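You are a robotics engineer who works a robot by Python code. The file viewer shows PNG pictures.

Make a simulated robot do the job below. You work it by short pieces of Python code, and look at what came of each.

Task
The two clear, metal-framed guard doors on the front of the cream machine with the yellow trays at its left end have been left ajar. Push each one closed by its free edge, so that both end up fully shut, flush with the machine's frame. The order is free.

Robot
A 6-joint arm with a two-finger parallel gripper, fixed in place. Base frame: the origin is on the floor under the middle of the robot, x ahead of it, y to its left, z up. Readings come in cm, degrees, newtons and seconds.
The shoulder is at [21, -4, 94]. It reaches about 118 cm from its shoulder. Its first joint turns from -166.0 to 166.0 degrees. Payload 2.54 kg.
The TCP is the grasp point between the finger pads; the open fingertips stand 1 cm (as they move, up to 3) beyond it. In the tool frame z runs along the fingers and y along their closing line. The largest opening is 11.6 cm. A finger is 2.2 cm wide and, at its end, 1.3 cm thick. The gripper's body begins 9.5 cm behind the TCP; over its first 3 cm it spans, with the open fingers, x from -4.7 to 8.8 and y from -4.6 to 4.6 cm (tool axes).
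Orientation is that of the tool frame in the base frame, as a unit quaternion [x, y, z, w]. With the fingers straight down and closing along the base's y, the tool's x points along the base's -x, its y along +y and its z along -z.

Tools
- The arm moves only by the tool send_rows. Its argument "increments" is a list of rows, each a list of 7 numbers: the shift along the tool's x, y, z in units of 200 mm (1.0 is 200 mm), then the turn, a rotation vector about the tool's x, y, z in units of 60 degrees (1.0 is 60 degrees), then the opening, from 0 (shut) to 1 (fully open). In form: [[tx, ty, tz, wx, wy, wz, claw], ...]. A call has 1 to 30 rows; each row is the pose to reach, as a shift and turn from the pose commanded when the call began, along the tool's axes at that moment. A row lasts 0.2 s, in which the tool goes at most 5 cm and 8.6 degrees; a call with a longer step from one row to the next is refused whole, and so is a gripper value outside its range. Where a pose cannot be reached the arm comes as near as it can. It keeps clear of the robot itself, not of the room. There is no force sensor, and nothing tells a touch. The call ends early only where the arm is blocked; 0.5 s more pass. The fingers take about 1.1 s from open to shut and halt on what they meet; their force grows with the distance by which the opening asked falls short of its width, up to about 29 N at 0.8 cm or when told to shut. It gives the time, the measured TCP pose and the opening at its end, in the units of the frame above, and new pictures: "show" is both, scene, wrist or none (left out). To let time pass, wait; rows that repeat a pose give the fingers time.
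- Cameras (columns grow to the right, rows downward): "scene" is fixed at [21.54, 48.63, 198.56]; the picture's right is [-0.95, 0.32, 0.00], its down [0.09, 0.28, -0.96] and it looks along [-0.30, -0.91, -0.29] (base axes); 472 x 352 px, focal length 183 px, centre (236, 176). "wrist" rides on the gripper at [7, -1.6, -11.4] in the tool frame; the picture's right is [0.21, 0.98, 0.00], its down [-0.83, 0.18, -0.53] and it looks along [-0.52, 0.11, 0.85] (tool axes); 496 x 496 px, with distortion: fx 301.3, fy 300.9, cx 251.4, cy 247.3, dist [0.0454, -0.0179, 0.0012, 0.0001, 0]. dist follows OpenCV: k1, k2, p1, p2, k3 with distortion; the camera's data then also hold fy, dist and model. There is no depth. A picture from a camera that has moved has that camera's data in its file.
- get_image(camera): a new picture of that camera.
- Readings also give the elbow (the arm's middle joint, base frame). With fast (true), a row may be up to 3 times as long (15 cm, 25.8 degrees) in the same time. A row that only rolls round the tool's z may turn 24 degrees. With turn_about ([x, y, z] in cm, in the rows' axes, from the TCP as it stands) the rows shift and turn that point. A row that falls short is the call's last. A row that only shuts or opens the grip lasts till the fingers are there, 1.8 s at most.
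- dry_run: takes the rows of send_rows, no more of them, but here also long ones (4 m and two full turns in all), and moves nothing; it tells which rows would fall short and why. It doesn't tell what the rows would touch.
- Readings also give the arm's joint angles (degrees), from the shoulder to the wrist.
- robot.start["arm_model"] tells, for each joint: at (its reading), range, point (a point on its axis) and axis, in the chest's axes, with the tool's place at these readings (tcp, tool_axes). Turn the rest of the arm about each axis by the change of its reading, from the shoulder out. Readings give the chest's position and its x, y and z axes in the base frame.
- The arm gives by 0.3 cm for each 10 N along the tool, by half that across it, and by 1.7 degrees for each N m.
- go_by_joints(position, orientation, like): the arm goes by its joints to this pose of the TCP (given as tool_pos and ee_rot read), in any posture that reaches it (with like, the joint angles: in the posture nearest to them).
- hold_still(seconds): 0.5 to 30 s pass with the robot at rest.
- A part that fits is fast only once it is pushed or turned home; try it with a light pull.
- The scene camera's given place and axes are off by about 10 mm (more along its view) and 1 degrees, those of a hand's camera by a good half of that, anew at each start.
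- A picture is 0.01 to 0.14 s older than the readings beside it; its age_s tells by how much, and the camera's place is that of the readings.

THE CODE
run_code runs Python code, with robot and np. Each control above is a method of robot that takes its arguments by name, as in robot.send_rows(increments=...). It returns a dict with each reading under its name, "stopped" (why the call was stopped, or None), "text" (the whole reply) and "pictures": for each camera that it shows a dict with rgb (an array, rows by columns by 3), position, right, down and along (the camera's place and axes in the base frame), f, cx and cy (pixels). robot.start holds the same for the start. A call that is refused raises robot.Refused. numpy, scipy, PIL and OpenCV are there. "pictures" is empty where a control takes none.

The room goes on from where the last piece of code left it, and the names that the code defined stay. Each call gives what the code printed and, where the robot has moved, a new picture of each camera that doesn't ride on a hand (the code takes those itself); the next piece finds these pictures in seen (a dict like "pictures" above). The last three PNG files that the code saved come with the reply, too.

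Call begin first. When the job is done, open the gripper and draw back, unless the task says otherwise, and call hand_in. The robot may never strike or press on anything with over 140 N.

Request:
begin()

```text
The code runs in /workdir/runs/start0.
t: 0.0
tool_pos: [41.46, -25.86, 147.83]
ee_rot: [0.001, 1.0, 0.001, 0.0]
opening: 11.6
joint angles: [46.9, -0.6, 0.0, 31.1, 0.0, 90.0, -46.9]
elbow: [20.74, -3.87, 138.46]
chest position: [21.06, -0.04, 94.04]
chest axes: [[1.0, 0.0, -0.0005], [0.0, 1.0, 0.0007], [0.0005, -0.0007, 1.0]]
at 0 s; pictures: scene
```

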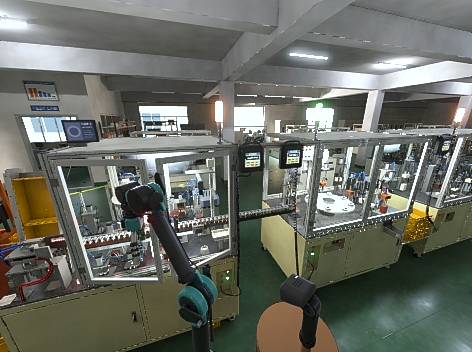

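```python
import pprint
from PIL import Image
s=robot.start
for k,v in s.items():
    if k!='pictures':
        print(k, v)
for k,v in s['pictures'].items():
    print(k,{a:b for a,b in v.items() if a!='rgb'})
sc=robot.get_image(camera='scene')
print(sc.keys())
wr=robot.get_image(camera='wrist')
im=sc['pictures']['scene']['rgb']
Image.fromarray(im).crop((0,100,300,352)).resize((1500,1260),Image.LANCZOS).save('sc.png')
Image.fromarray(wr['pictures']['wrist']['rgb']).resize((992,992),Image.LANCZOS).save('wr.png')
print({a:b for a,b in wr['pictures']['wrist'].items() if a!='rgb'})
```

```text
stopped None
text t: 0.0
tool_pos: [41.46, -25.86, 147.83]
ee_rot: [0.001, 1.0, 0.001, 0.0]
opening: 11.6
joint angles: [46.9, -0.6, 0.0, 31.1, 0.0, 90.0, -46.9]
elbow: [20.74, -3.87, 138.46]
chest position: [21.06, -0.04, 94.04]
chest axes: [[1.0, 0.0, -0.0005], [0.0, 1.0, 0.0007], [0.0005, -0.0007, 1.0]]
t 0.0
tool_pos [41.46, -25.86, 147.83]
ee_rot [0.001, 1.0, 0.001, 0.0]
opening 11.6
joint angles [46.9, -0.6, 0.0, 31.1, 0.0, 90.0, -46.9]
elbow [20.74, -3.87, 138.46]
chest position [21.06, -0.04, 94.04]
chest axes [[1.0, 0.0, -0.0005], [0.0, 1.0, 0.0007], [0.0005, -0.0007, 1.0]]
arm_model {'at': [46.87, -0.58, 0.0, 31.09, 0.0, 89.98, -46.87], 'range': [[-164.0, 164.0], [-52.0, 84.0], [0.0, 0.0], [28.0, 167.0], [-164.0, 164.0], [-115.0, 115.0], [-172.0, 172.0]], 'point': [[-0.04, -3.95, -15.92], [-0.05, -3.94, 0.08], [-0.15, -3.83, 13.44], [-0.38, -3.58, 44.6], [13.53, -18.43, 78.43], [20.37, -25.73, 78.44], [20.37, -25.74, 71.94]], 'axis': [[0.0005, -0.0007, -1.0], [0.0, 0.0, 0.0], [0.0, 0.0, 0.0], [0.0, 0.0, 0.0], [0.6836, -0.7299, 0.0008], [0.7298, 0.6836, 0.0], [0.0008, -0.0009, -1.0]], 'slides': [False, False, False, False, False, False, False], 'tcp': [20.39, -25.76, 53.94],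 'tool_axes': [[-1.0, 0.0, -0.0008], [0.0, 1.0, -0.0009], [0.0008, -0.0009, -1.0]]}
scene {'position': array([ 21.54,  48.63, 198.56]), 'right': array([-0.948 ,  0.3183,  0.    ]), 'down': array([ 0.0928,  0.2765, -0.9565]), 'along': array([-0.3045, -0.9068, -0.2917]), 'f': 183.2, 'cx': 236.0, 'cy': 176.0, 'age_s': 0.073}
wrist {'position': array([ 34.56, -27.54, 159.08]), 'right': array([-2.133e-01,  9.770e-01,  6.000e-04]), 'down': array([0.8269, 0.1802, 0.5328]), 'along': array([ 0.5204,  0.1142, -0.8463]), 'f': 301.3, 'cx': 251.4, 'cy': 247.3, 'fy': 300.9, 'dist': array([ 0.0454, -0.0179,  0.0012,  0.0001,  0.    ]), 'model': 'radial', 'age_s': 0.027}
dict_keys(['stopped', 'text', 'taken', 'pictures'])
{'position': array([ 34.56, -27.54, 159.08]), 'right': array([-2.133e-01,  9.770e-01,  6.000e-04]), 'down': array([0.8269, 0.1802, 0.5328]), 'along': array([ 0.5204,  0.1142, -0.8463]), 'f': 301.3, 'cx': 251.4, 'cy': 247.3, 'fy': 300.9, 'dist': array([ 0.0454, -0.0179,  0.0012,  0.0001,  0.    ]), 'model': 'radial', 'age_s': 0.027}
at 0 s; pictures: sc.png, wr.png
```

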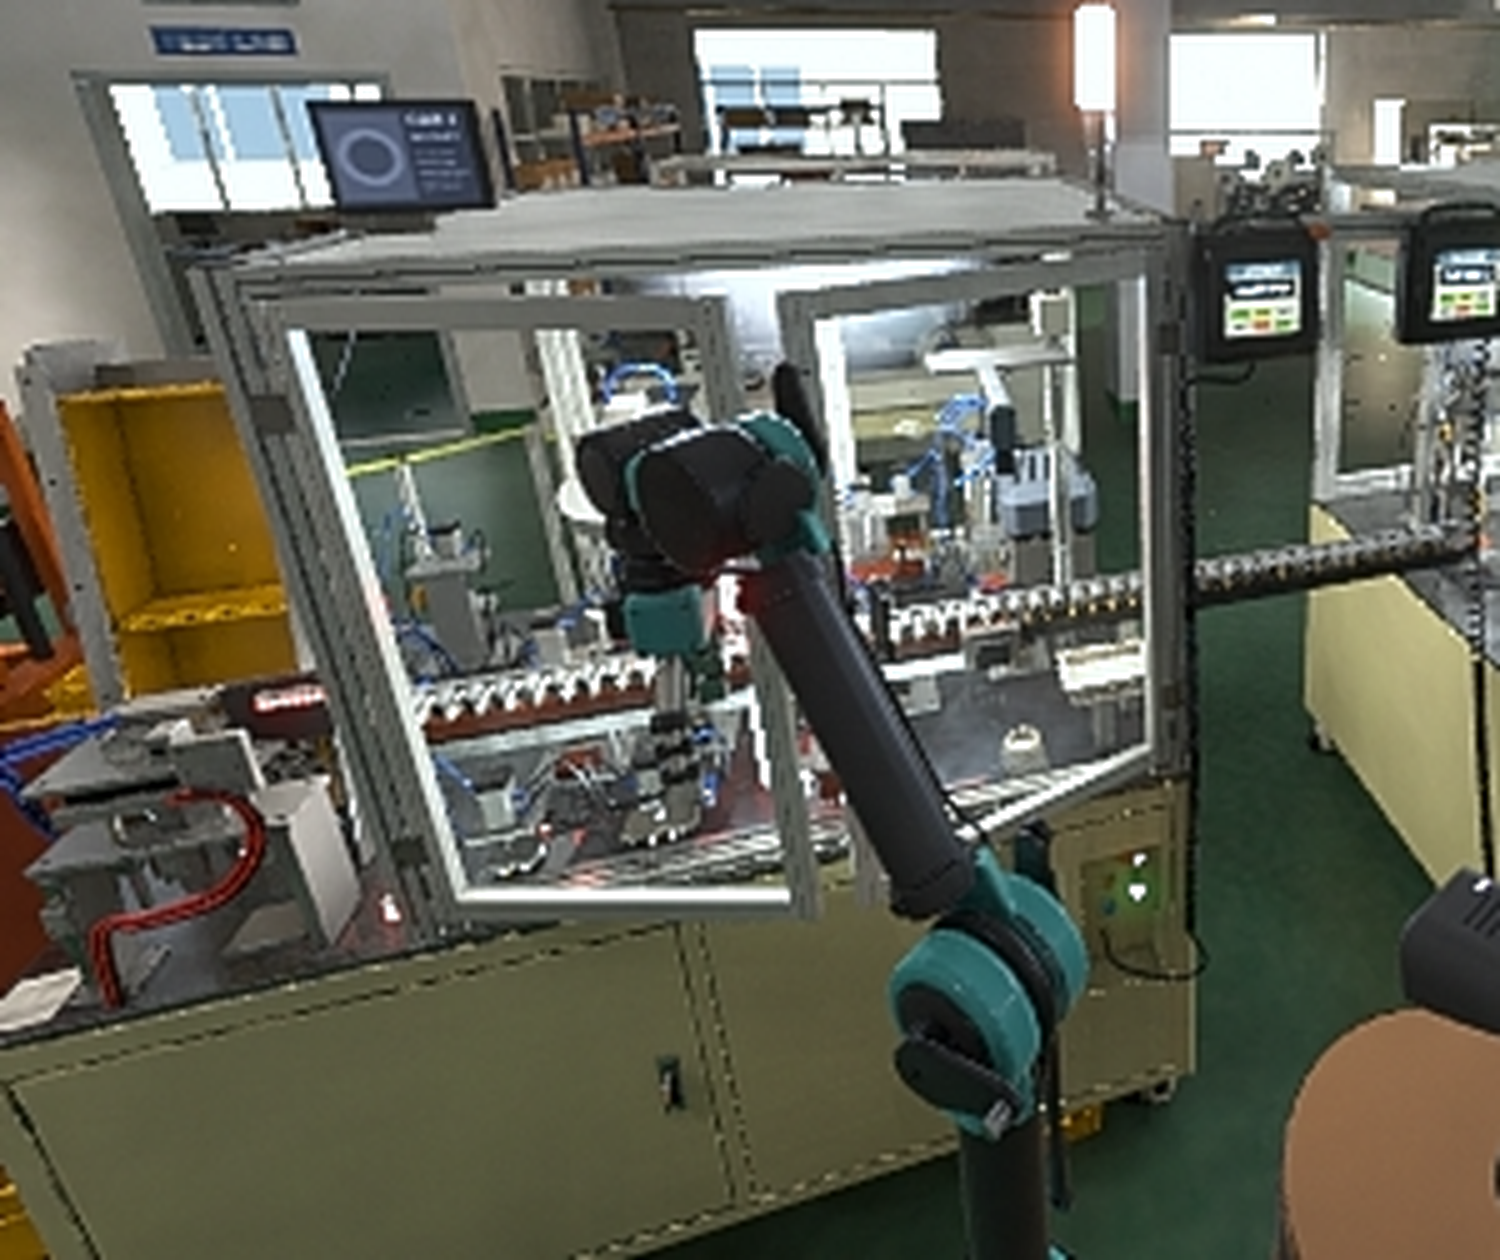

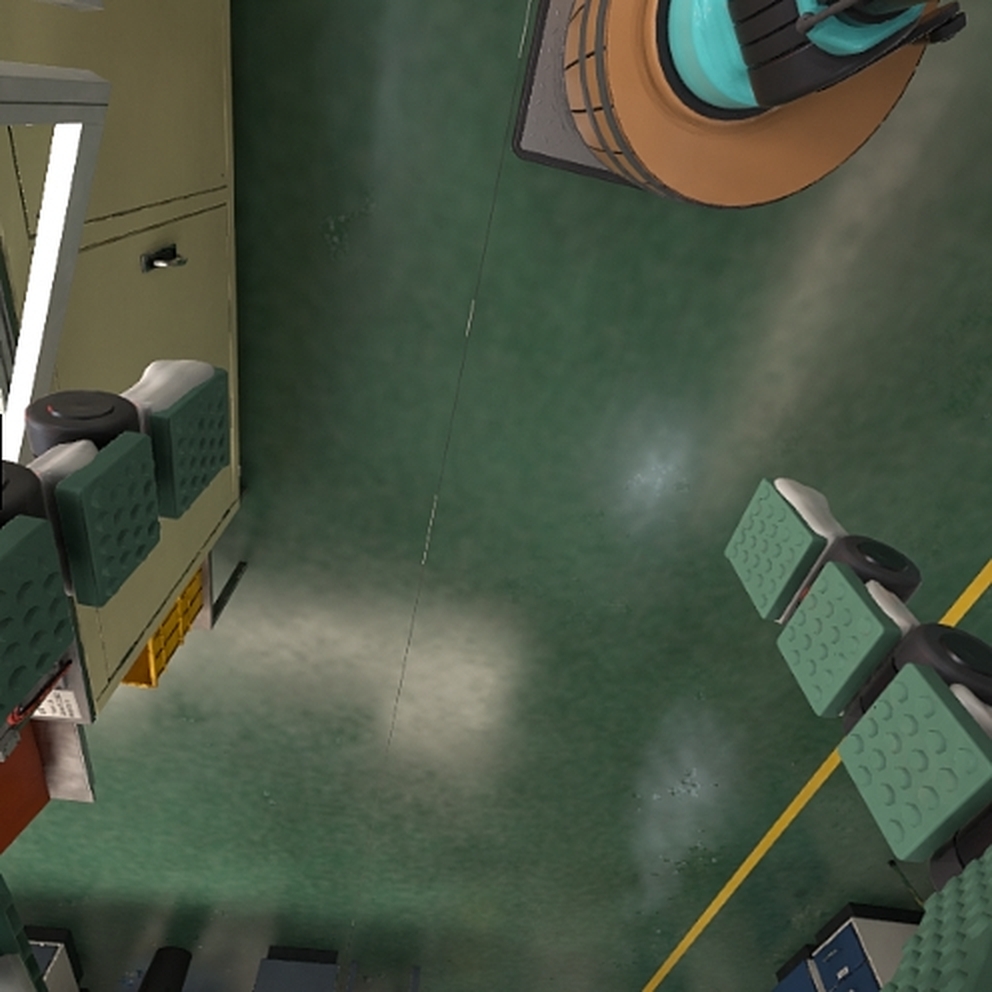

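```python
import cv2, json
from scipy.spatial.transform import Rotation as Rot, Slerp
Image.fromarray(im).crop((200,220,400,352)).resize((1200,792),Image.LANCZOS).save('sc2.png')
state={'p':np.array(s['tool_pos'],float),'R':Rot.from_quat(s['ee_rot'])}
def ori(z,xhint):
    z=np.array(z,float); z/=np.linalg.norm(z)
    x=np.array(xhint,float); x=x-z*(x@z); x/=np.linalg.norm(x)
    return Rot.from_matrix(np.stack([x,np.cross(z,x),z],1))
def row(p,R,claw,p0=None,R0=None):
    p0=state['p'] if p0 is None else p0; R0=state['R'] if R0 is None else R0
    t=R0.inv().apply(np.array(p,float)-p0)/20.
    w=np.degrees((R0.inv()*R).as_rotvec())/60.
    return [float(a) for a in t]+[float(a) for a in w]+[float(claw)]
def path(p,R,step=3.,astep=6.,p0=None,R0=None):
    p0=state['p'] if p0 is None else p0; R0=state['R'] if R0 is None else R0
    p=np.array(p,float)
    n=int(max(1,np.ceil(np.linalg.norm(p-p0)/step),np.ceil(np.degrees((R0.inv()*R).magnitude())/astep)))
    sl=Slerp([0,1],Rot.concatenate([R0,R]))
    return [(p0+(p-p0)*(i/n),sl(i/n)) for i in range(1,n+1)]
def dry(poses,claw=1):
    r=robot.dry_run(increments=[row(p,R,claw) for p,R in poses])
    return r
for p,z,x in [((40,-28,140),(0,-0.87,-0.5),(0,0,-1)),((45,-30,140),(0.3,-0.9,-0.3),(1,0,0)),((45,-30,140),(0.3,-0.9,-0.3),(-1,0,0)),((42,-80,130),(0,-1,0),(0,0,-1)),((33,-80,130),(0,-1,0),(0,0,-1))]:
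    print(p,z,x)
    print(dry([(np.array(p,float),ori(z,x))])['text'])
```

```text
(40, -28, 140) (0, -0.87, -0.5) (0, 0, -1)
every row is in reach
(45, -30, 140) (0.3, -0.9, -0.3) (1, 0, 0)
every row is in reach
(45, -30, 140) (0.3, -0.9, -0.3) (-1, 0, 0)
every row is in reach
(42, -80, 130) (0, -1, 0) (0, 0, -1)
every row is in reach
(33, -80, 130) (0, -1, 0) (0, 0, -1)
every row is in reach
at 0 s; pictures: scene, sc2.png
```

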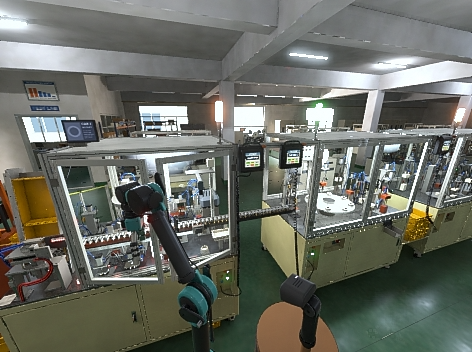

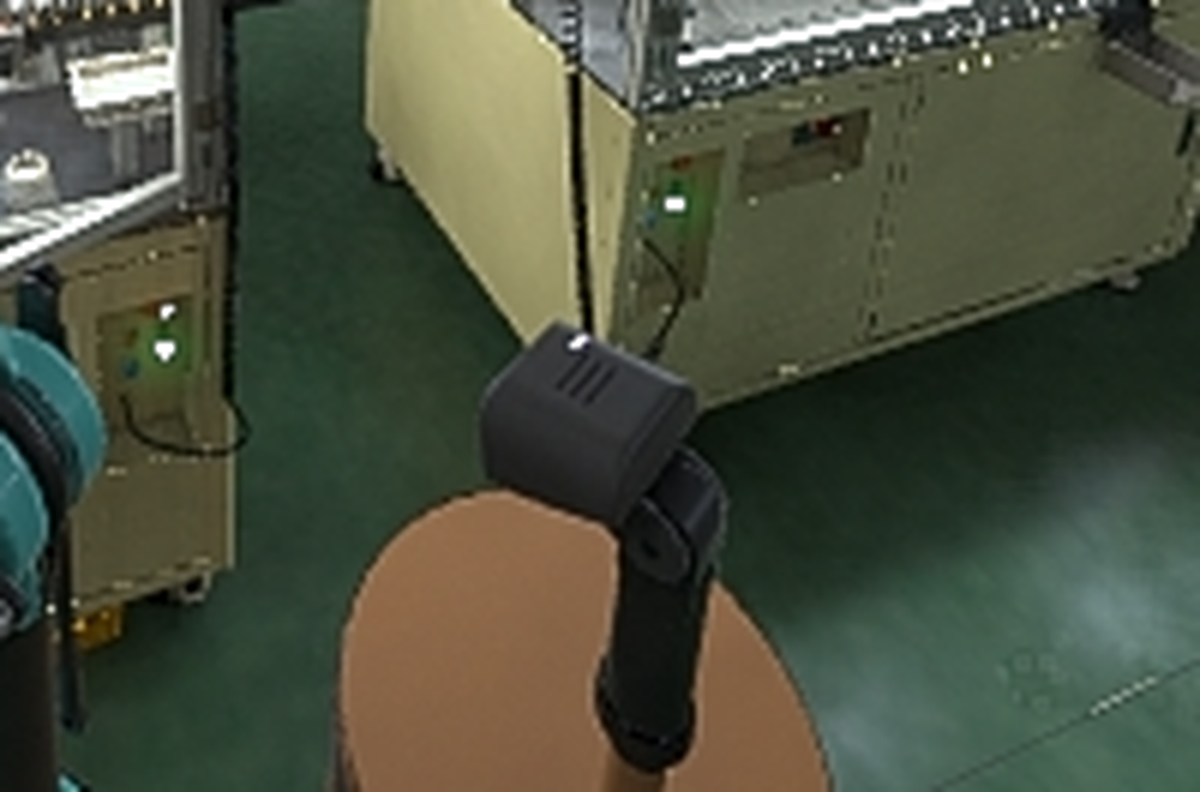

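```python
last={}
def go(poses,claw,show=None,verbose=True):
    global last
    out=None
    for i in range(0,len(poses),30):
        ch=poses[i:i+30]
        kw={}
        out=robot.send_rows(increments=[row(p,R,claw) for p,R in ch],**kw)
        last=out
        err=np.array(out['tool_pos'])-ch[-1][0]
        aerr=np.degrees((Rot.from_quat(out['ee_rot']).inv()*ch[-1][1]).magnitude())
        if out['stopped']:
            print('STOPPED',out['text'])
            state['p']=np.array(out['tool_pos'],float); state['R']=Rot.from_quat(out['ee_rot'])
            return out
        state['p'],state['R']=np.array(ch[-1][0],float),ch[-1][1]
    if verbose: print('t',out['t'],'pos',out['tool_pos'],'err',err.round(2),'aerr',round(aerr,2),'open',out['opening'],'j',out['joint angles'],'elbow',out['elbow'])
    return out
def move(p,R=None,claw=1,step=3.,astep=6.):
    R=state['R'] if R is None else R
    return go(path(p,R,step,astep),claw)
views={}
def snap(name,rot=0,scale=2,save=True):
    v=robot.get_image(camera='wrist')['pictures']['wrist']
    views[name]=v
    if save:
        I=Image.fromarray(v['rgb']).resize((496*scale,496*scale),Image.LANCZOS)
        if rot: I=I.rotate(rot)
        I.save(name+'.png')
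    return v
Rv=ori((0,-0.8,-0.6),(0,0,-1))
print(dry(path((40,-33,145),Rv))['text'])
move((40,-33,145),Rv)
v=snap('v1',rot=180)
print({a:b for a,b in v.items() if a!='rgb'})
```

```text
every row is in reach
t 4.5 pos [40.03, -33.05, 144.99] err [ 0.03 -0.05 -0.01] aerr 0.2 open 11.6 j [26.3, -25.3, 0.0, 49.8, -50.1, 69.2, 73.4] elbow [3.87, 4.38, 134.25]
{'position': array([ 38.52, -19.64, 146.2 ]), 'right': array([ 0.9761,  0.1317, -0.1733]), 'down': array([ 0.1833, -0.068 ,  0.9807]), 'along': array([ 0.1174, -0.9889, -0.0906]), 'f': 301.3, 'cx': 251.4, 'cy': 247.3, 'fy': 300.9, 'dist': array([ 0.0454, -0.0179,  0.0012,  0.0001,  0.    ]), 'model': 'radial', 'age_s': 0.039}
at 5 s; pictures: scene, v1.png
```

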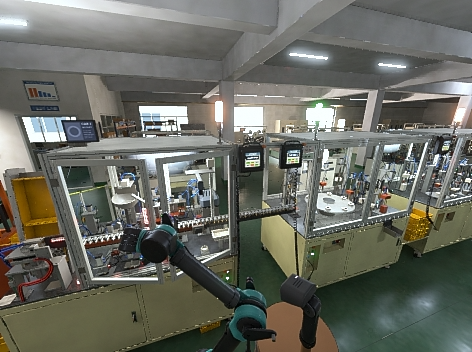

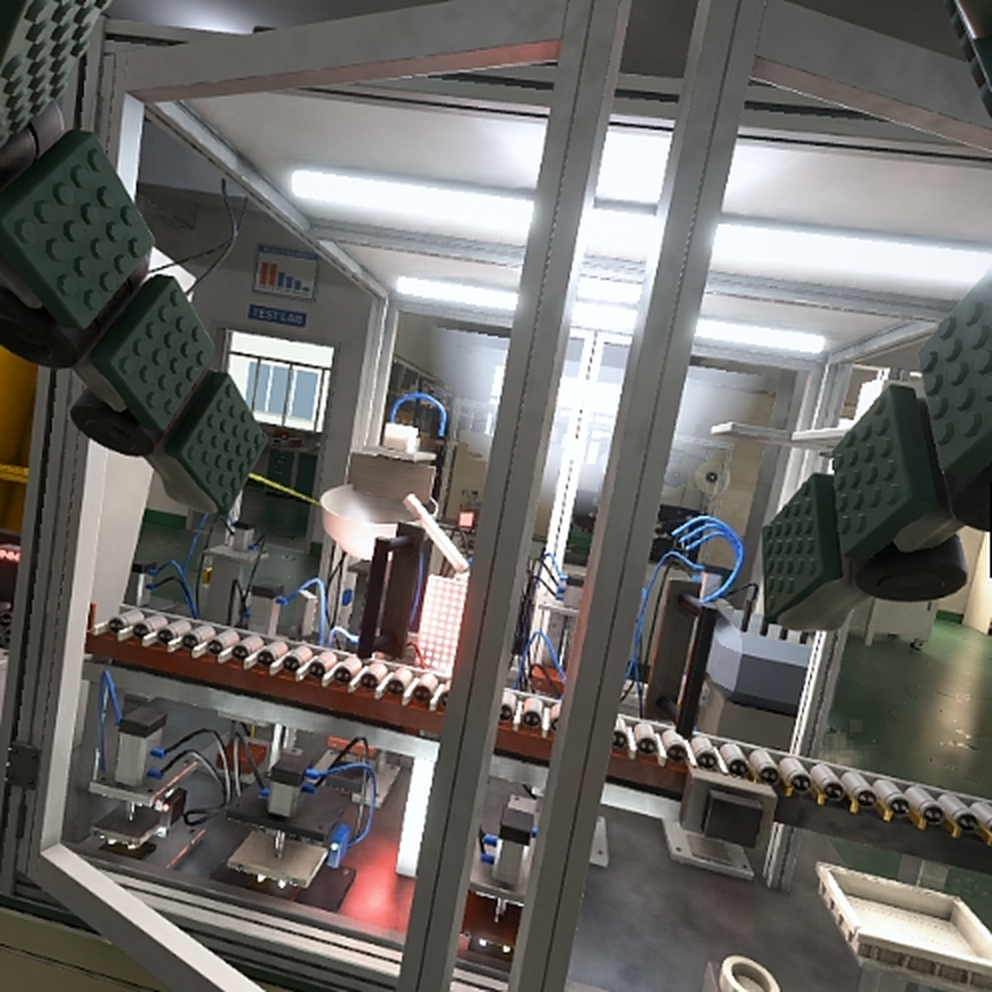

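```python
Image.fromarray(seen['scene']['rgb']).crop((20,130,260,310)).resize((1440,1080),Image.LANCZOS).save('sc.png')
scene0=seen['scene']
R2=ori((0,-0.35,-0.94),(0,1,0))
p=path((42,-36,125),R2); print(dry(p)['text'])
go(p,1); snap('v2',rot=180)
R3=ori((-0.3,-0.35,-0.94),(0.6,1,0))
p=path((58,-36,125),R3); print(dry(p)['text'])
go(p,1); snap('v3',rot=180)
```

```text
every row is in reach
t 6.5 pos [41.86, -36.09, 125.07] err [-0.14 -0.09  0.07] aerr 0.18 open 11.6 j [48.5, -21.2, 0.0, 71.5, -13.8, 74.7, 43.1] elbow [10.34, 7.88, 135.41]
every row is in reach
t 8.1 pos [57.95, -36.12, 125.0] err [-0.05 -0.12  0.  ] aerr 0.48 open 11.6 j [28.3, 1.9, 0.0, 77.4, -26.0, 95.5, 90.6] elbow [22.15, -4.79, 138.42]
at 8 s; pictures: scene, sc.png, v2.png, v3.png
```

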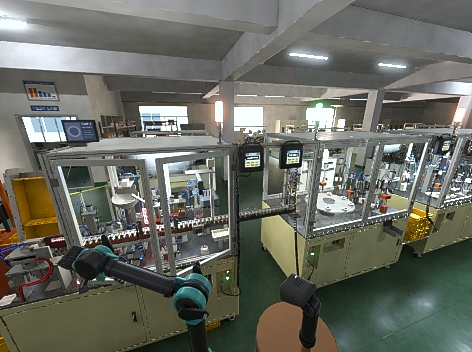

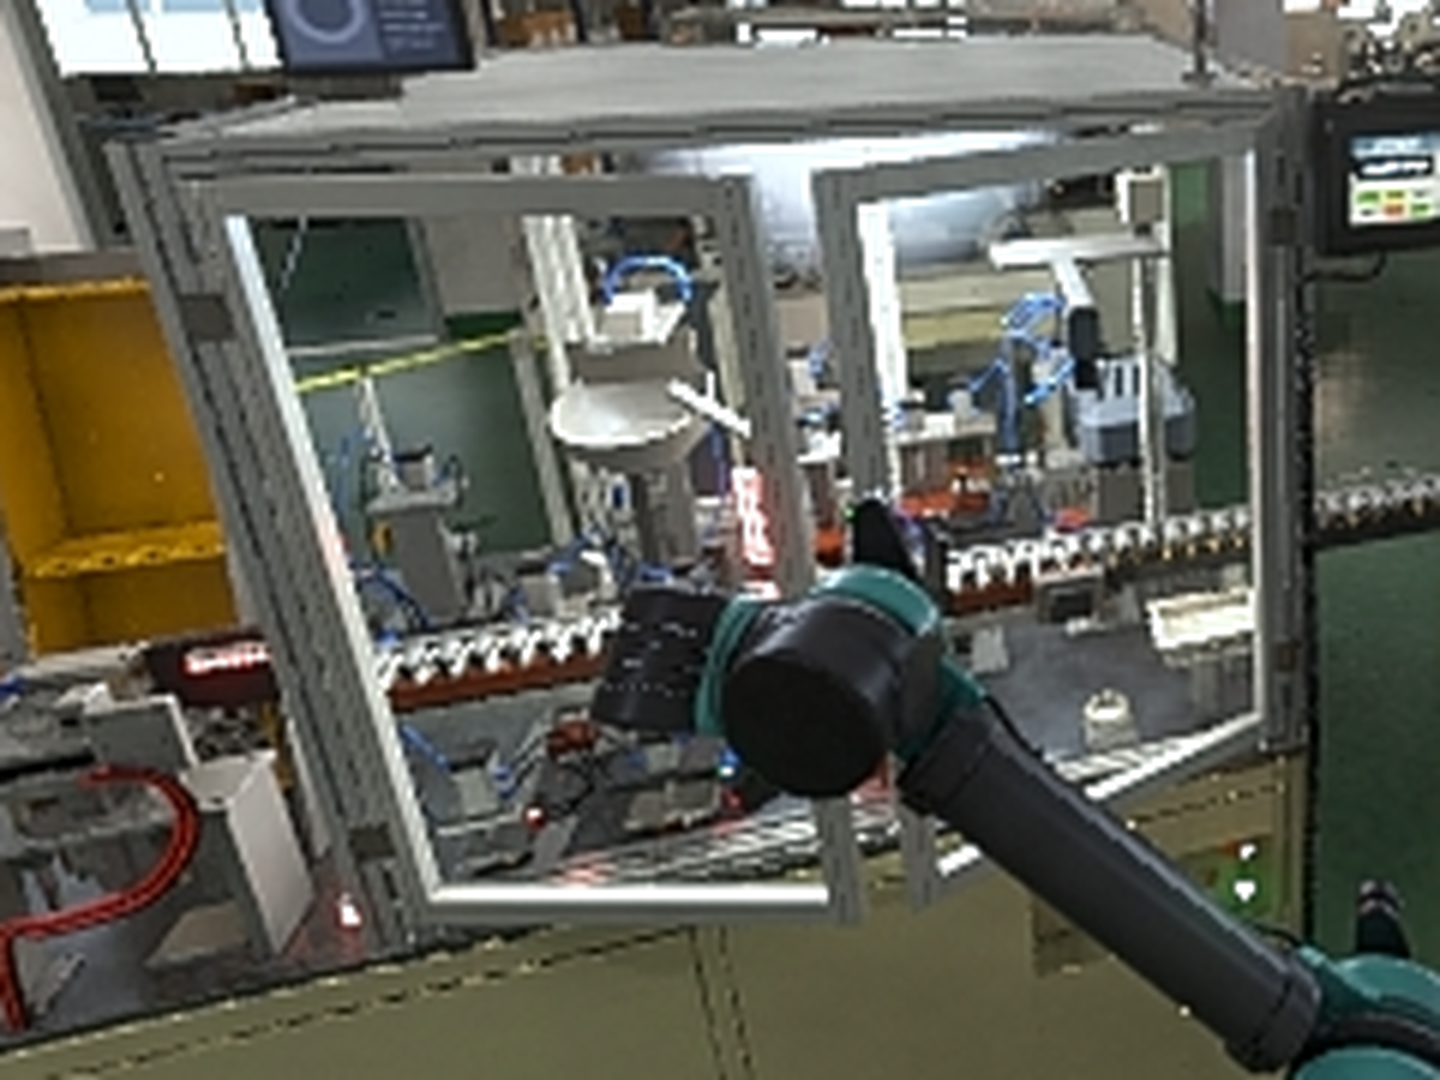

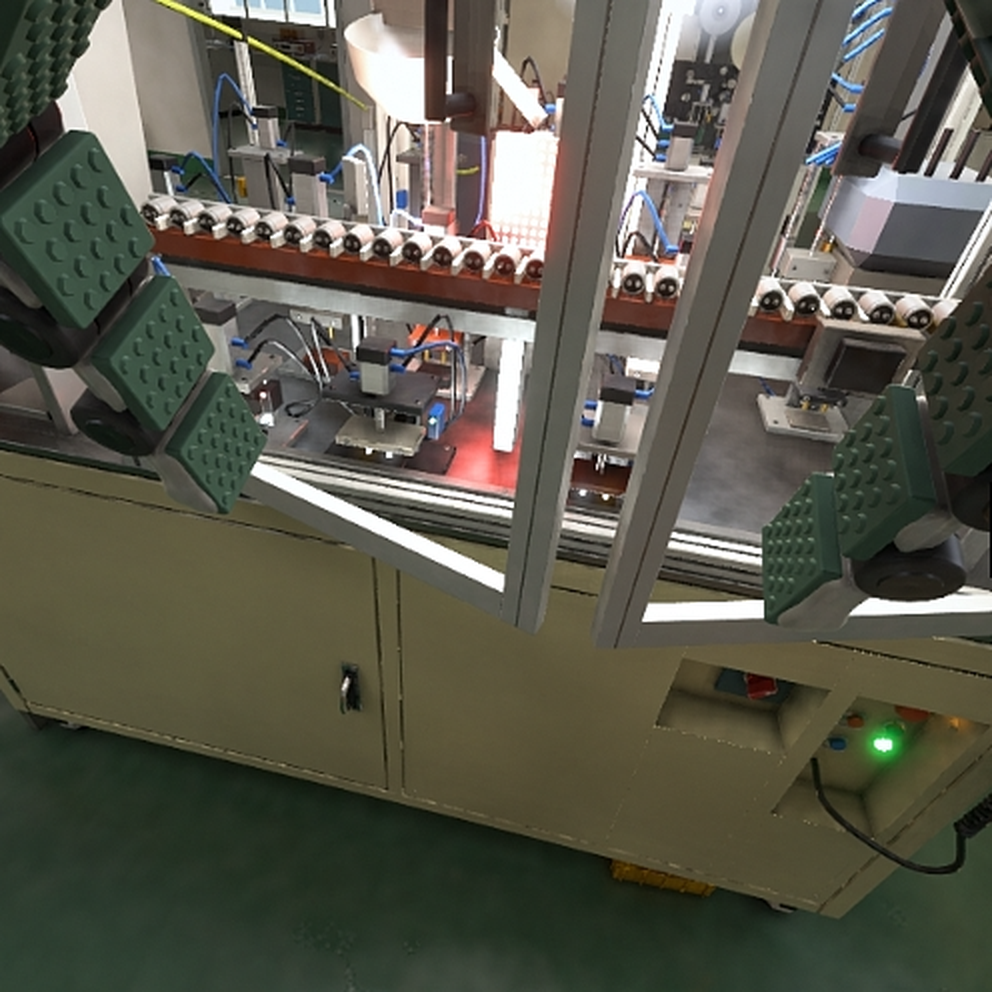

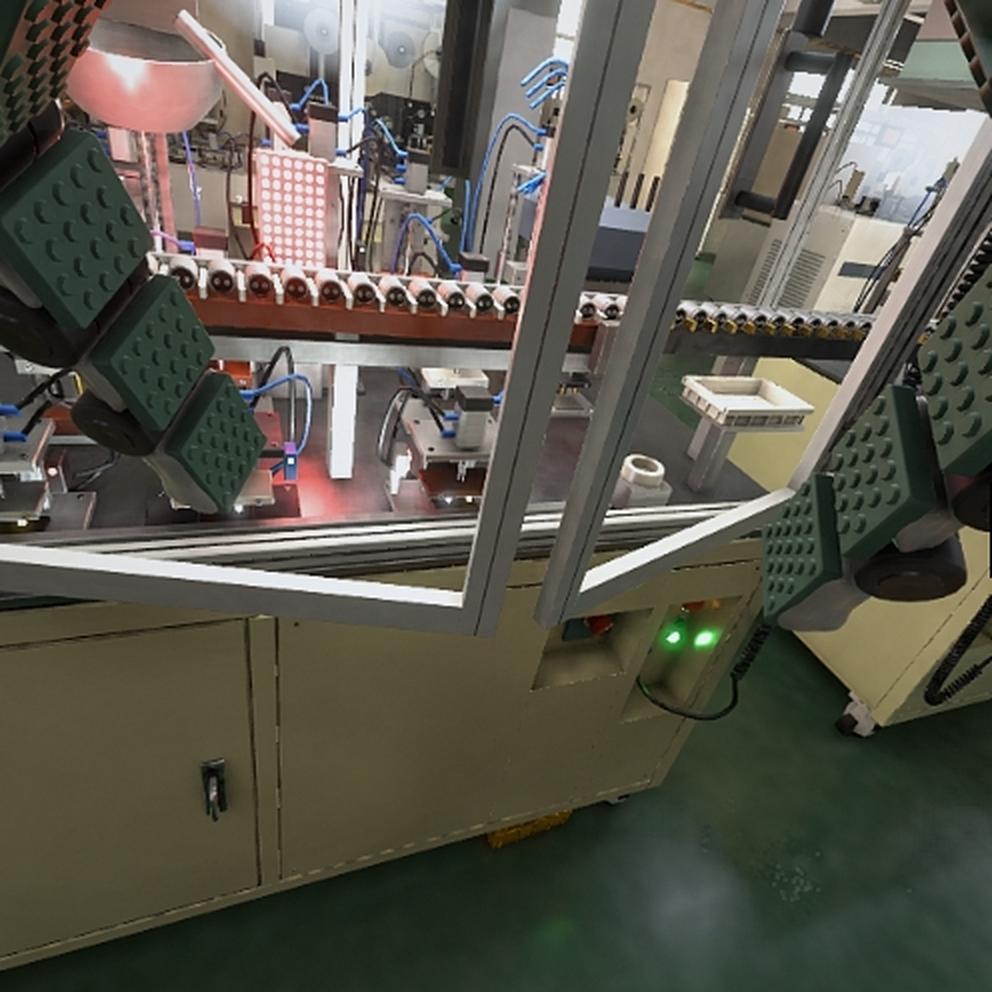

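```python
def ray(v,u,w):
    if 'dist' in v:
        K=np.array([[v['f'],0,v['cx']],[0,v['fy'],v['cy']],[0,0,1]])
        x,y=cv2.undistortPoints(np.array([[[u,w]]],float),K,np.array(v['dist']))[0,0]
    else:
        x,y=(u-v['cx'])/v['f'],(w-v['cy'])/v['f']
    d=v['along']+x*v['right']+y*v['down']
    return np.array(v['position'],float),d/np.linalg.norm(d)
def rayD(n,U,V):
    return ray(views[n],(992-U)/2,(992-V)/2)
def tri(rs):
    A=np.zeros((3,3));b=np.zeros(3)
    for o,d in rs:
        M=np.eye(3)-np.outer(d,d);A+=M;b+=M@o
    X=np.linalg.solve(A,b)
    return X.round(2),[round(float(np.linalg.norm(np.cross(X-o,d))),2) for o,d in rs]
def onplane(r,ax,val):
    o,d=r; return (o+d*(val-o[ax])/d[ax]).round(2)
def proj(v,X):
    X=np.atleast_2d(X)-v['position']
    x=X@v['right']/(X@v['along']);y=X@v['down']/(X@v['along'])
    if 'dist' in v:
        k1,k2,p1,p2,k3=v['dist'];r2=x*x+y*y;g=1+k1*r2+k2*r2**2
        x,y=x*g+2*p1*x*y+p2*(r2+2*x*x),y*g+p1*(r2+2*y*y)+2*p2*x*y
    return np.stack([v['cx']+v['f']*x,v['cy']+v.get('fy',v['f'])*y],1)
P={'Lbot':[('v2',535,632),('v3',494,638)],'Lin':[('v2',503,594),('v3',463,606)],'Rbot':[('v2',598,646),('v3',552,627)],'Rin':[('v2',643,621),('v3',580,594)],
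'cabhandle':[('v2',349,664),('v3',214,761)],'cabcorner':[('v2',374,558),('v3',246,619)],'cabbot':[('v2',387,789),('v3',260,886)],'recess':[('v2',655,727),('v3',531,690)],'cabR':[('v2',835,918),('v3',660,786)],
'Rhandle_low':[('v1',660,718),('v2',868,146),('v3',742,198)]}
for k,l in P.items(): print(k,tri([rayD(*a) for a in l]))
zin=tri([rayD(*a) for a in P['Lin']])[0][2]
print('Lhinge in',onplane(rayD('v1',42,855),2,zin))
print('Rhinge in',onplane(rayD('v3',797,493),2,zin))
print('L rail',onplane(rayD('v3',0,558),2,zin),onplane(rayD('v2',250,476),2,zin))
print('R rail',onplane(rayD('v2',990,611),2,zin))
```

```text
Lbot (array([ 40.65, -63.48,  88.52]), [0.17, 0.17])
Lin (array([ 44.18, -64.41,  92.16]), [0.14, 0.14])
Rbot (array([ 34.85, -62.55,  89.78]), [0.03, 0.03])
Rin (array([ 31.39, -64.33,  92.21]), [0.08, 0.08])
cabhandle (array([ 68.06, -79.38,  53.83]), [0.04, 0.04])
cabcorner (array([ 63.36, -80.56,  77.26]), [0.49, 0.49])
cabbot (array([ 63.13, -79.78,  16.46]), [0.02, 0.02])
recess (array([ 21.3 , -80.15,  54.68]), [0.16, 0.16])
cabR (array([-18.42, -78.31,  15.28]), [0.0, 0.0])
Rhandle_low (array([ 28.87, -64.19, 129.25]), [0.78, 0.27, 0.63])
Lhinge in [ 87.88 -78.37  92.16]
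Rhinge in [-13.51 -79.34  92.16]
L rail [ 82.38 -77.09  92.16] [ 74.57 -73.93  92.16]
R rail [ -1.18 -75.04  92.16]
at 8 s; pictures: none, as the robot has not moved
```

```python
R4=ori((0.45,-0.5,-0.75),(-0.6,1,0))
p=path((58,-42,125),R4); print(dry(p)['text'])
go(p,1); snap('v4',rot=180)
R5=ori((-0.35,-0.45,-0.8),(0.7,1,0))
p=path((22,-42,125),R5); print(dry(p)['text'])
go(p,1); snap('v5',rot=180)
R6=ori((0.1,-0.85,-0.5),(0,0,-1))
p=path((27,-40,165),R6); print(dry(p)['text'])
go(p,1); snap('v6',rot=180)
```

```text
every row is in reach
t 10.7 pos [57.92, -41.95, 124.81] err [-0.08  0.05 -0.19] aerr 0.18 open 11.6 j [44.8, -16.0, 0.0, 80.5, -2.9, 48.3, 18.9] elbow [12.3, 4.82, 136.77]
every row is in reach
t 13.6 pos [21.92, -41.95, 124.84] err [-0.08  0.05 -0.16] aerr 0.53 open 11.6 j [70.4, -26.3, 0.0, 73.7, -30.6, 71.5, 58.8] elbow [14.24, 14.48, 133.59]
would fall short: row 12, 13, 14 (row 12: joint 3 at its end (1 is at the shoulder); short by 1.4 cm and 2.0 degrees; no clear posture reaches the last pose from here; it does with the tool turned by [-20.0, -13.0, 18.0] degrees about the base axes)
t 16.5 pos [26.04, -40.56, 157.85] err [-0.96 -0.56 -7.15] aerr 7.98 open 11.6 j [73.1, -15.1, 0.0, 28.0, -22.5, 37.8, 28.6] elbow [17.54, 7.14, 136.94]
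at 16 s; pictures: scene, v4.png, v5.png, v6.png
```

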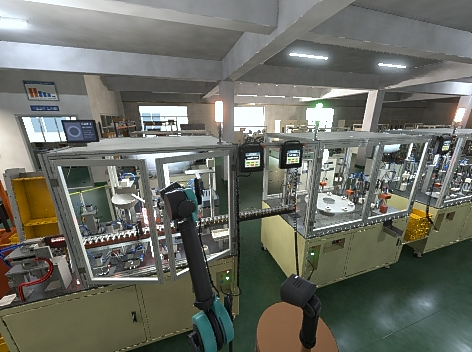

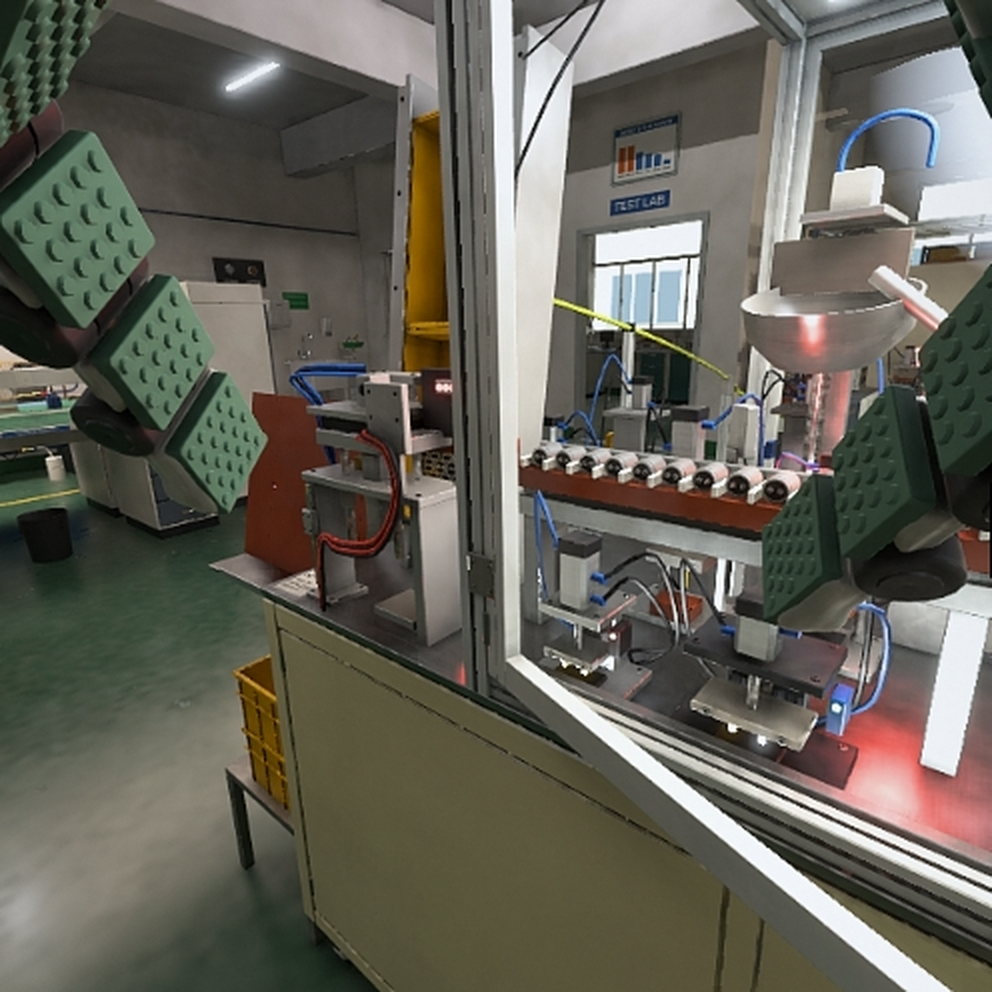

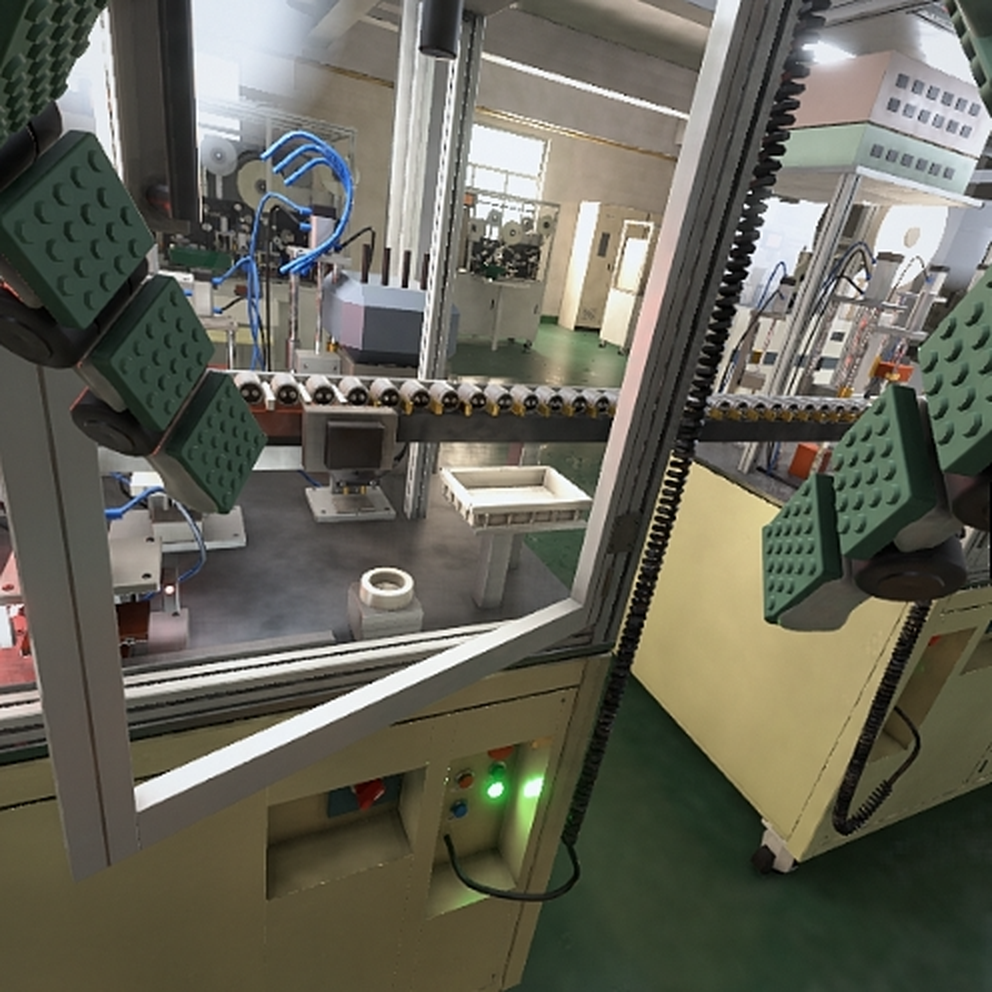

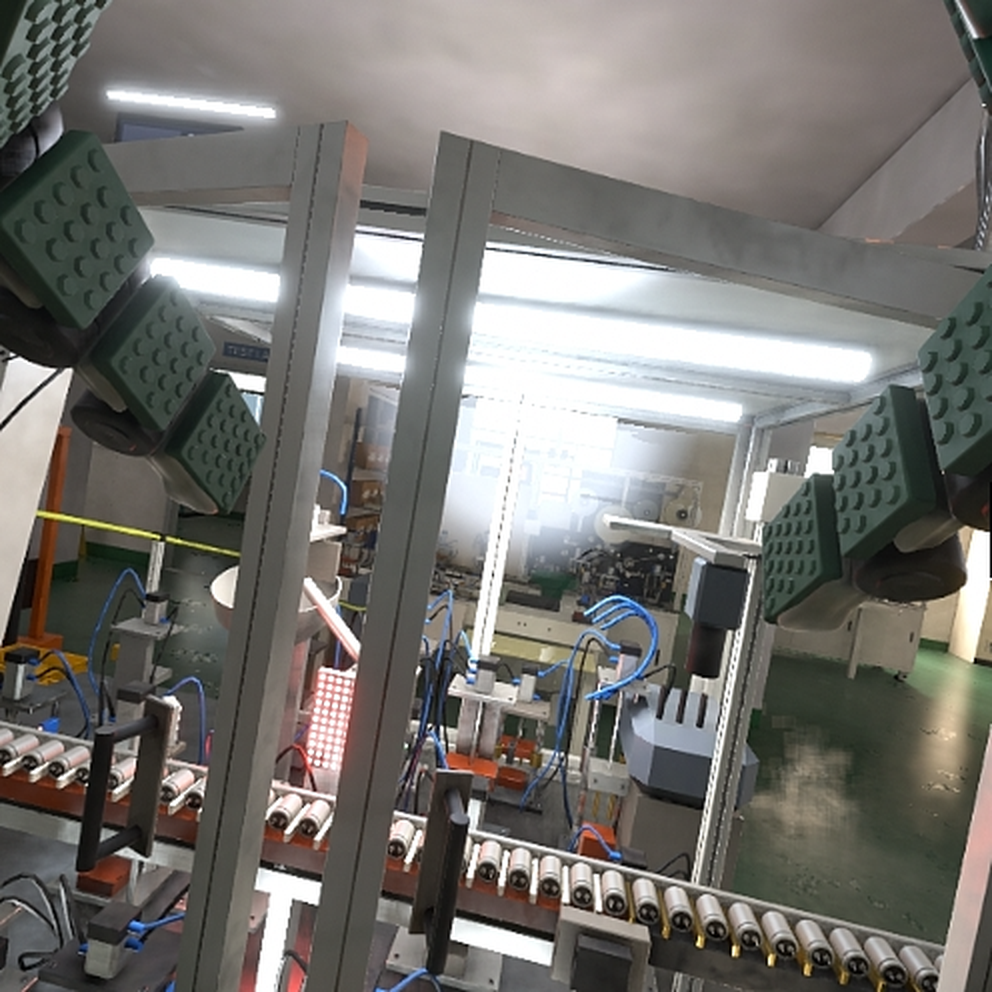

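```python
print(last['text'])
def resync():
    state['p']=np.array(last['tool_pos'],float); state['R']=Rot.from_quat(last['ee_rot'])
resync()
_go=go
def go(poses,claw,verbose=True):
    for i in range(0,len(poses),30):
        t=dry(poses[i:i+30],claw)['text']
        if 'every row is in reach' not in t:
            raise RuntimeError(t)
        o=_go(poses[i:i+30],claw,verbose=verbose)
        if o['stopped']: break
    return o
P={'Lhinge_in':[('v1',42,855),('v4',506,659)],'Rhinge_in':[('v3',797,493),('v5',584,606)],
'Lhinge':[('v1',22,765),('v4',482,576)],
'Rin':[('v2',643,621),('v3',580,594),('v5',138,812)],
'Rbot':[('v2',598,646),('v3',552,627),('v5',76,881)],
'Rtopin':[('v1',753,55),('v6',492,210)],'Ltopin':[('v1',561,39),('v6',292,184)]}
for k,l in P.items(): print(k,tri([rayD(*a) for a in l]))
def crop(n,U0,V0,U1,V1,k=4,name=None,gam=1.0):
    I=Image.fromarray(views[n]['rgb']).rotate(180)
    I=I.crop((U0//2,V0//2,U1//2,V1//2)); I=I.resize((I.width*k*2,I.height*k*2),Image.BICUBIC)
    a=(255*(np.array(I)/255.)**gam).astype(np.uint8)
    Image.fromarray(a).save((name or n+'_c')+'.png')
crop('v4',430,520,630,780,gam=0.7); crop('v5',480,480,700,720,gam=0.7)
move((28,-40,145),ori((0,-0.85,-0.5),(0,0,-1)))
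```

```text
t: 16.5
tool_pos: [26.04, -40.56, 157.85]
ee_rot: [0.628, 0.623, -0.326, 0.333]
opening: 11.6
joint angles: [73.1, -15.1, 0.0, 28.0, -22.5, 37.8, 28.6]
elbow: [17.54, 7.14, 136.94]
out of reach, approached as far as the arm can: row 12 (row 12: joint 3 at its end (1 is at the shoulder); short by 1.3 cm and 1.0 degrees)
joints allow a turn about the tool's z of: [140.0, -200.0]
chest position: [21.05, -0.01, 94.04]
chest axes: [[1.0, 0.0, -0.0004], [0.0, 1.0, 0.0004], [0.0004, -0.0004, 1.0]]
Lhinge_in (array([ 84.32, -74.25,  95.98]), [0.08, 0.08])
Rhinge_in (array([-12.67, -78.63,  92.46]), [0.19, 0.19])
Lhinge (array([ 91.92, -79.15, 101.4 ]), [0.3, 0.3])
Rin (array([ 31.63, -63.89,  92.59]), [0.2, 0.08, 0.14])
Rbot (array([ 34.99, -62.22,  90.01]), [0.16, 0.08, 0.19])
Rtopin (array([ 31.65, -64.16, 174.08]), [0.05, 0.05])
Ltopin (array([ 44.44, -64.18, 174.09]), [0.02, 0.02])
t 18.0 pos [28.11, -39.86, 145.0] err [0.11 0.14 0.  ] aerr 0.68 open 11.6 j [64.1, -32.2, 0.0, 49.4, -37.3, 39.0, 44.8] elbow [10.36, 17.16, 131.54]
at 18 s; pictures: scene, v4_c.png, v5_c.png
```

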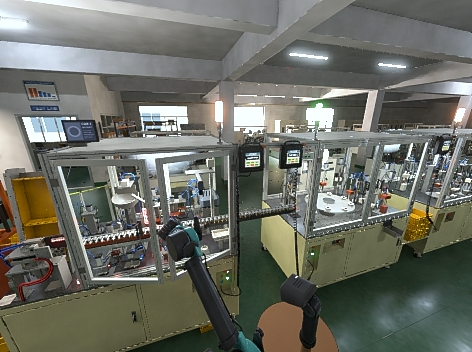

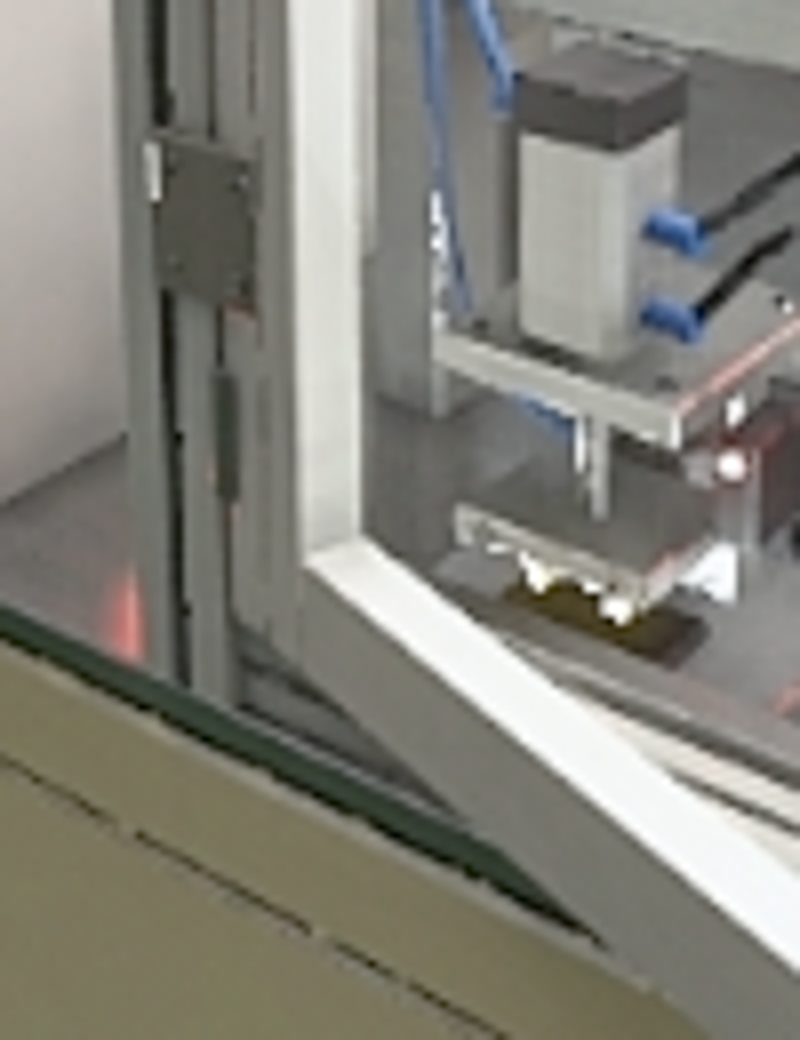

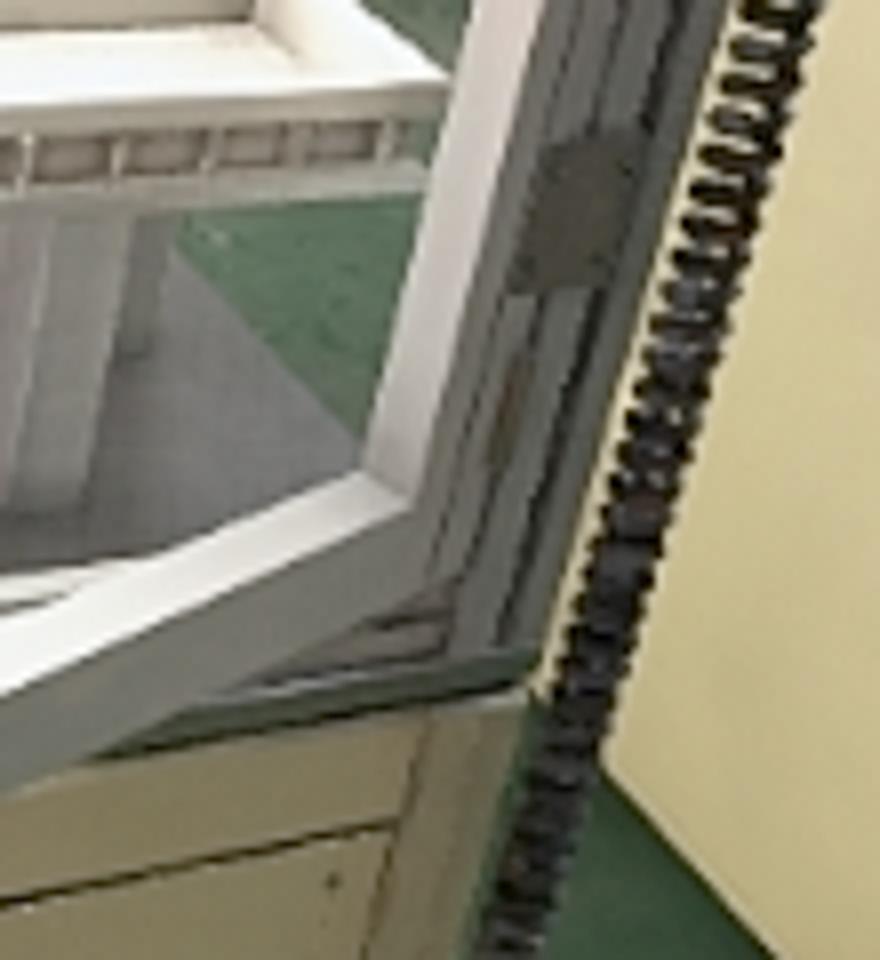

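```python
HL=np.array([91.5,-79.5]); HR=np.array([-16.0,-79.7])
def stileL(a,r=51.2): a=np.radians(a); return np.array([HL[0]-r*np.cos(a),HL[1]+r*np.sin(a)])
def stileR(a,r=51.7): a=np.radians(a); return np.array([HR[0]+r*np.cos(a),HR[1]+r*np.sin(a)])
ZP=117.
def RL(yaw,pitch=10):
    y=np.radians(yaw);p=np.radians(pitch)
    return ori((-np.sin(y)*np.cos(p),-np.cos(y)*np.cos(p),-np.sin(p)),(np.cos(y),-np.sin(y),0))
go([(state['p'],state['R'])],0)
R=RL(18)
tip=np.r_[stileL(18),ZP]
p0=tip-R.apply([0,0,1])*14
print(tip,p0)
pp=path(p0,R)
print(dry(pp,0)['text'])
print(dry([(p0,R),(np.r_[stileL(0),ZP],RL(15))],0)['text'])
```

```text
t 19.5 pos [27.89, -39.91, 145.05] err [-0.11  0.09  0.05] aerr 0.55 open 0.01 j [64.3, -32.1, 0.0, 49.2, -37.0, 39.0, 44.3] elbow [10.71, 17.44, 131.72]
[ 42.80590637 -63.67832989 117.        ] [ 47.06641901 -50.56582026 119.43107449]
would fall short: row 17 (row 17: joint 6 at its end (1 is at the shoulder); short by 1.0 cm and 5.0 degrees; another posture of the arm reaches the last pose)
would fall short: row 1, 2 (row 1: joint 6 at its end (1 is at the shoulder); short by 0.9 cm and 5.0 degrees; another posture of the arm reaches the last pose)
at 20 s; pictures: scene
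```

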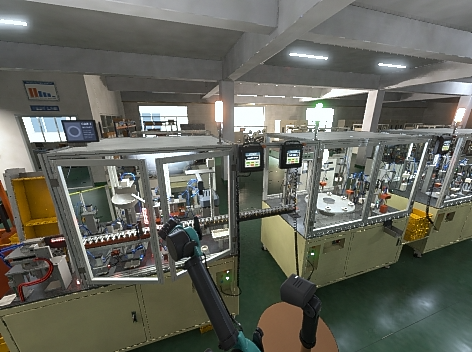

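```python
def RR(yaw,pitch=10):
    # yaw>0: fingers lean toward +x; camera on the -x side
    y=np.radians(yaw);p=np.radians(pitch)
    return ori((np.sin(y)*np.cos(p),-np.cos(y)*np.cos(p),-np.sin(p)),(-np.cos(y),-np.sin(y),0))
R=RR(18)
tip=np.r_[stileR(18),ZP]
p0=tip-R.apply([0,0,1])*14
print(tip,p0)
pp=path(p0,R)
print(dry(pp,0)['text'])
print(dry([(p0,R),(tip,R),(np.r_[stileR(9),ZP],RR(18)),(np.r_[stileR(0),ZP],RR(18))],0)['text'])
go(pp,0)
snap('r0',rot=90)
```

```text
[ 33.16962189 -63.72382139 117.        ] [ 28.90910925 -50.61131176 119.43107449]
every row is in reach
every row is in reach
t 23.3 pos [28.99, -50.54, 119.73] err [0.08 0.07 0.3 ] aerr 0.54 open 0.01 j [88.5, -34.8, 0.0, 99.8, 59.0, 18.8, -150.0] elbow [20.23, 21.32, 130.51]
at 23 s; pictures: scene, r0.png
```

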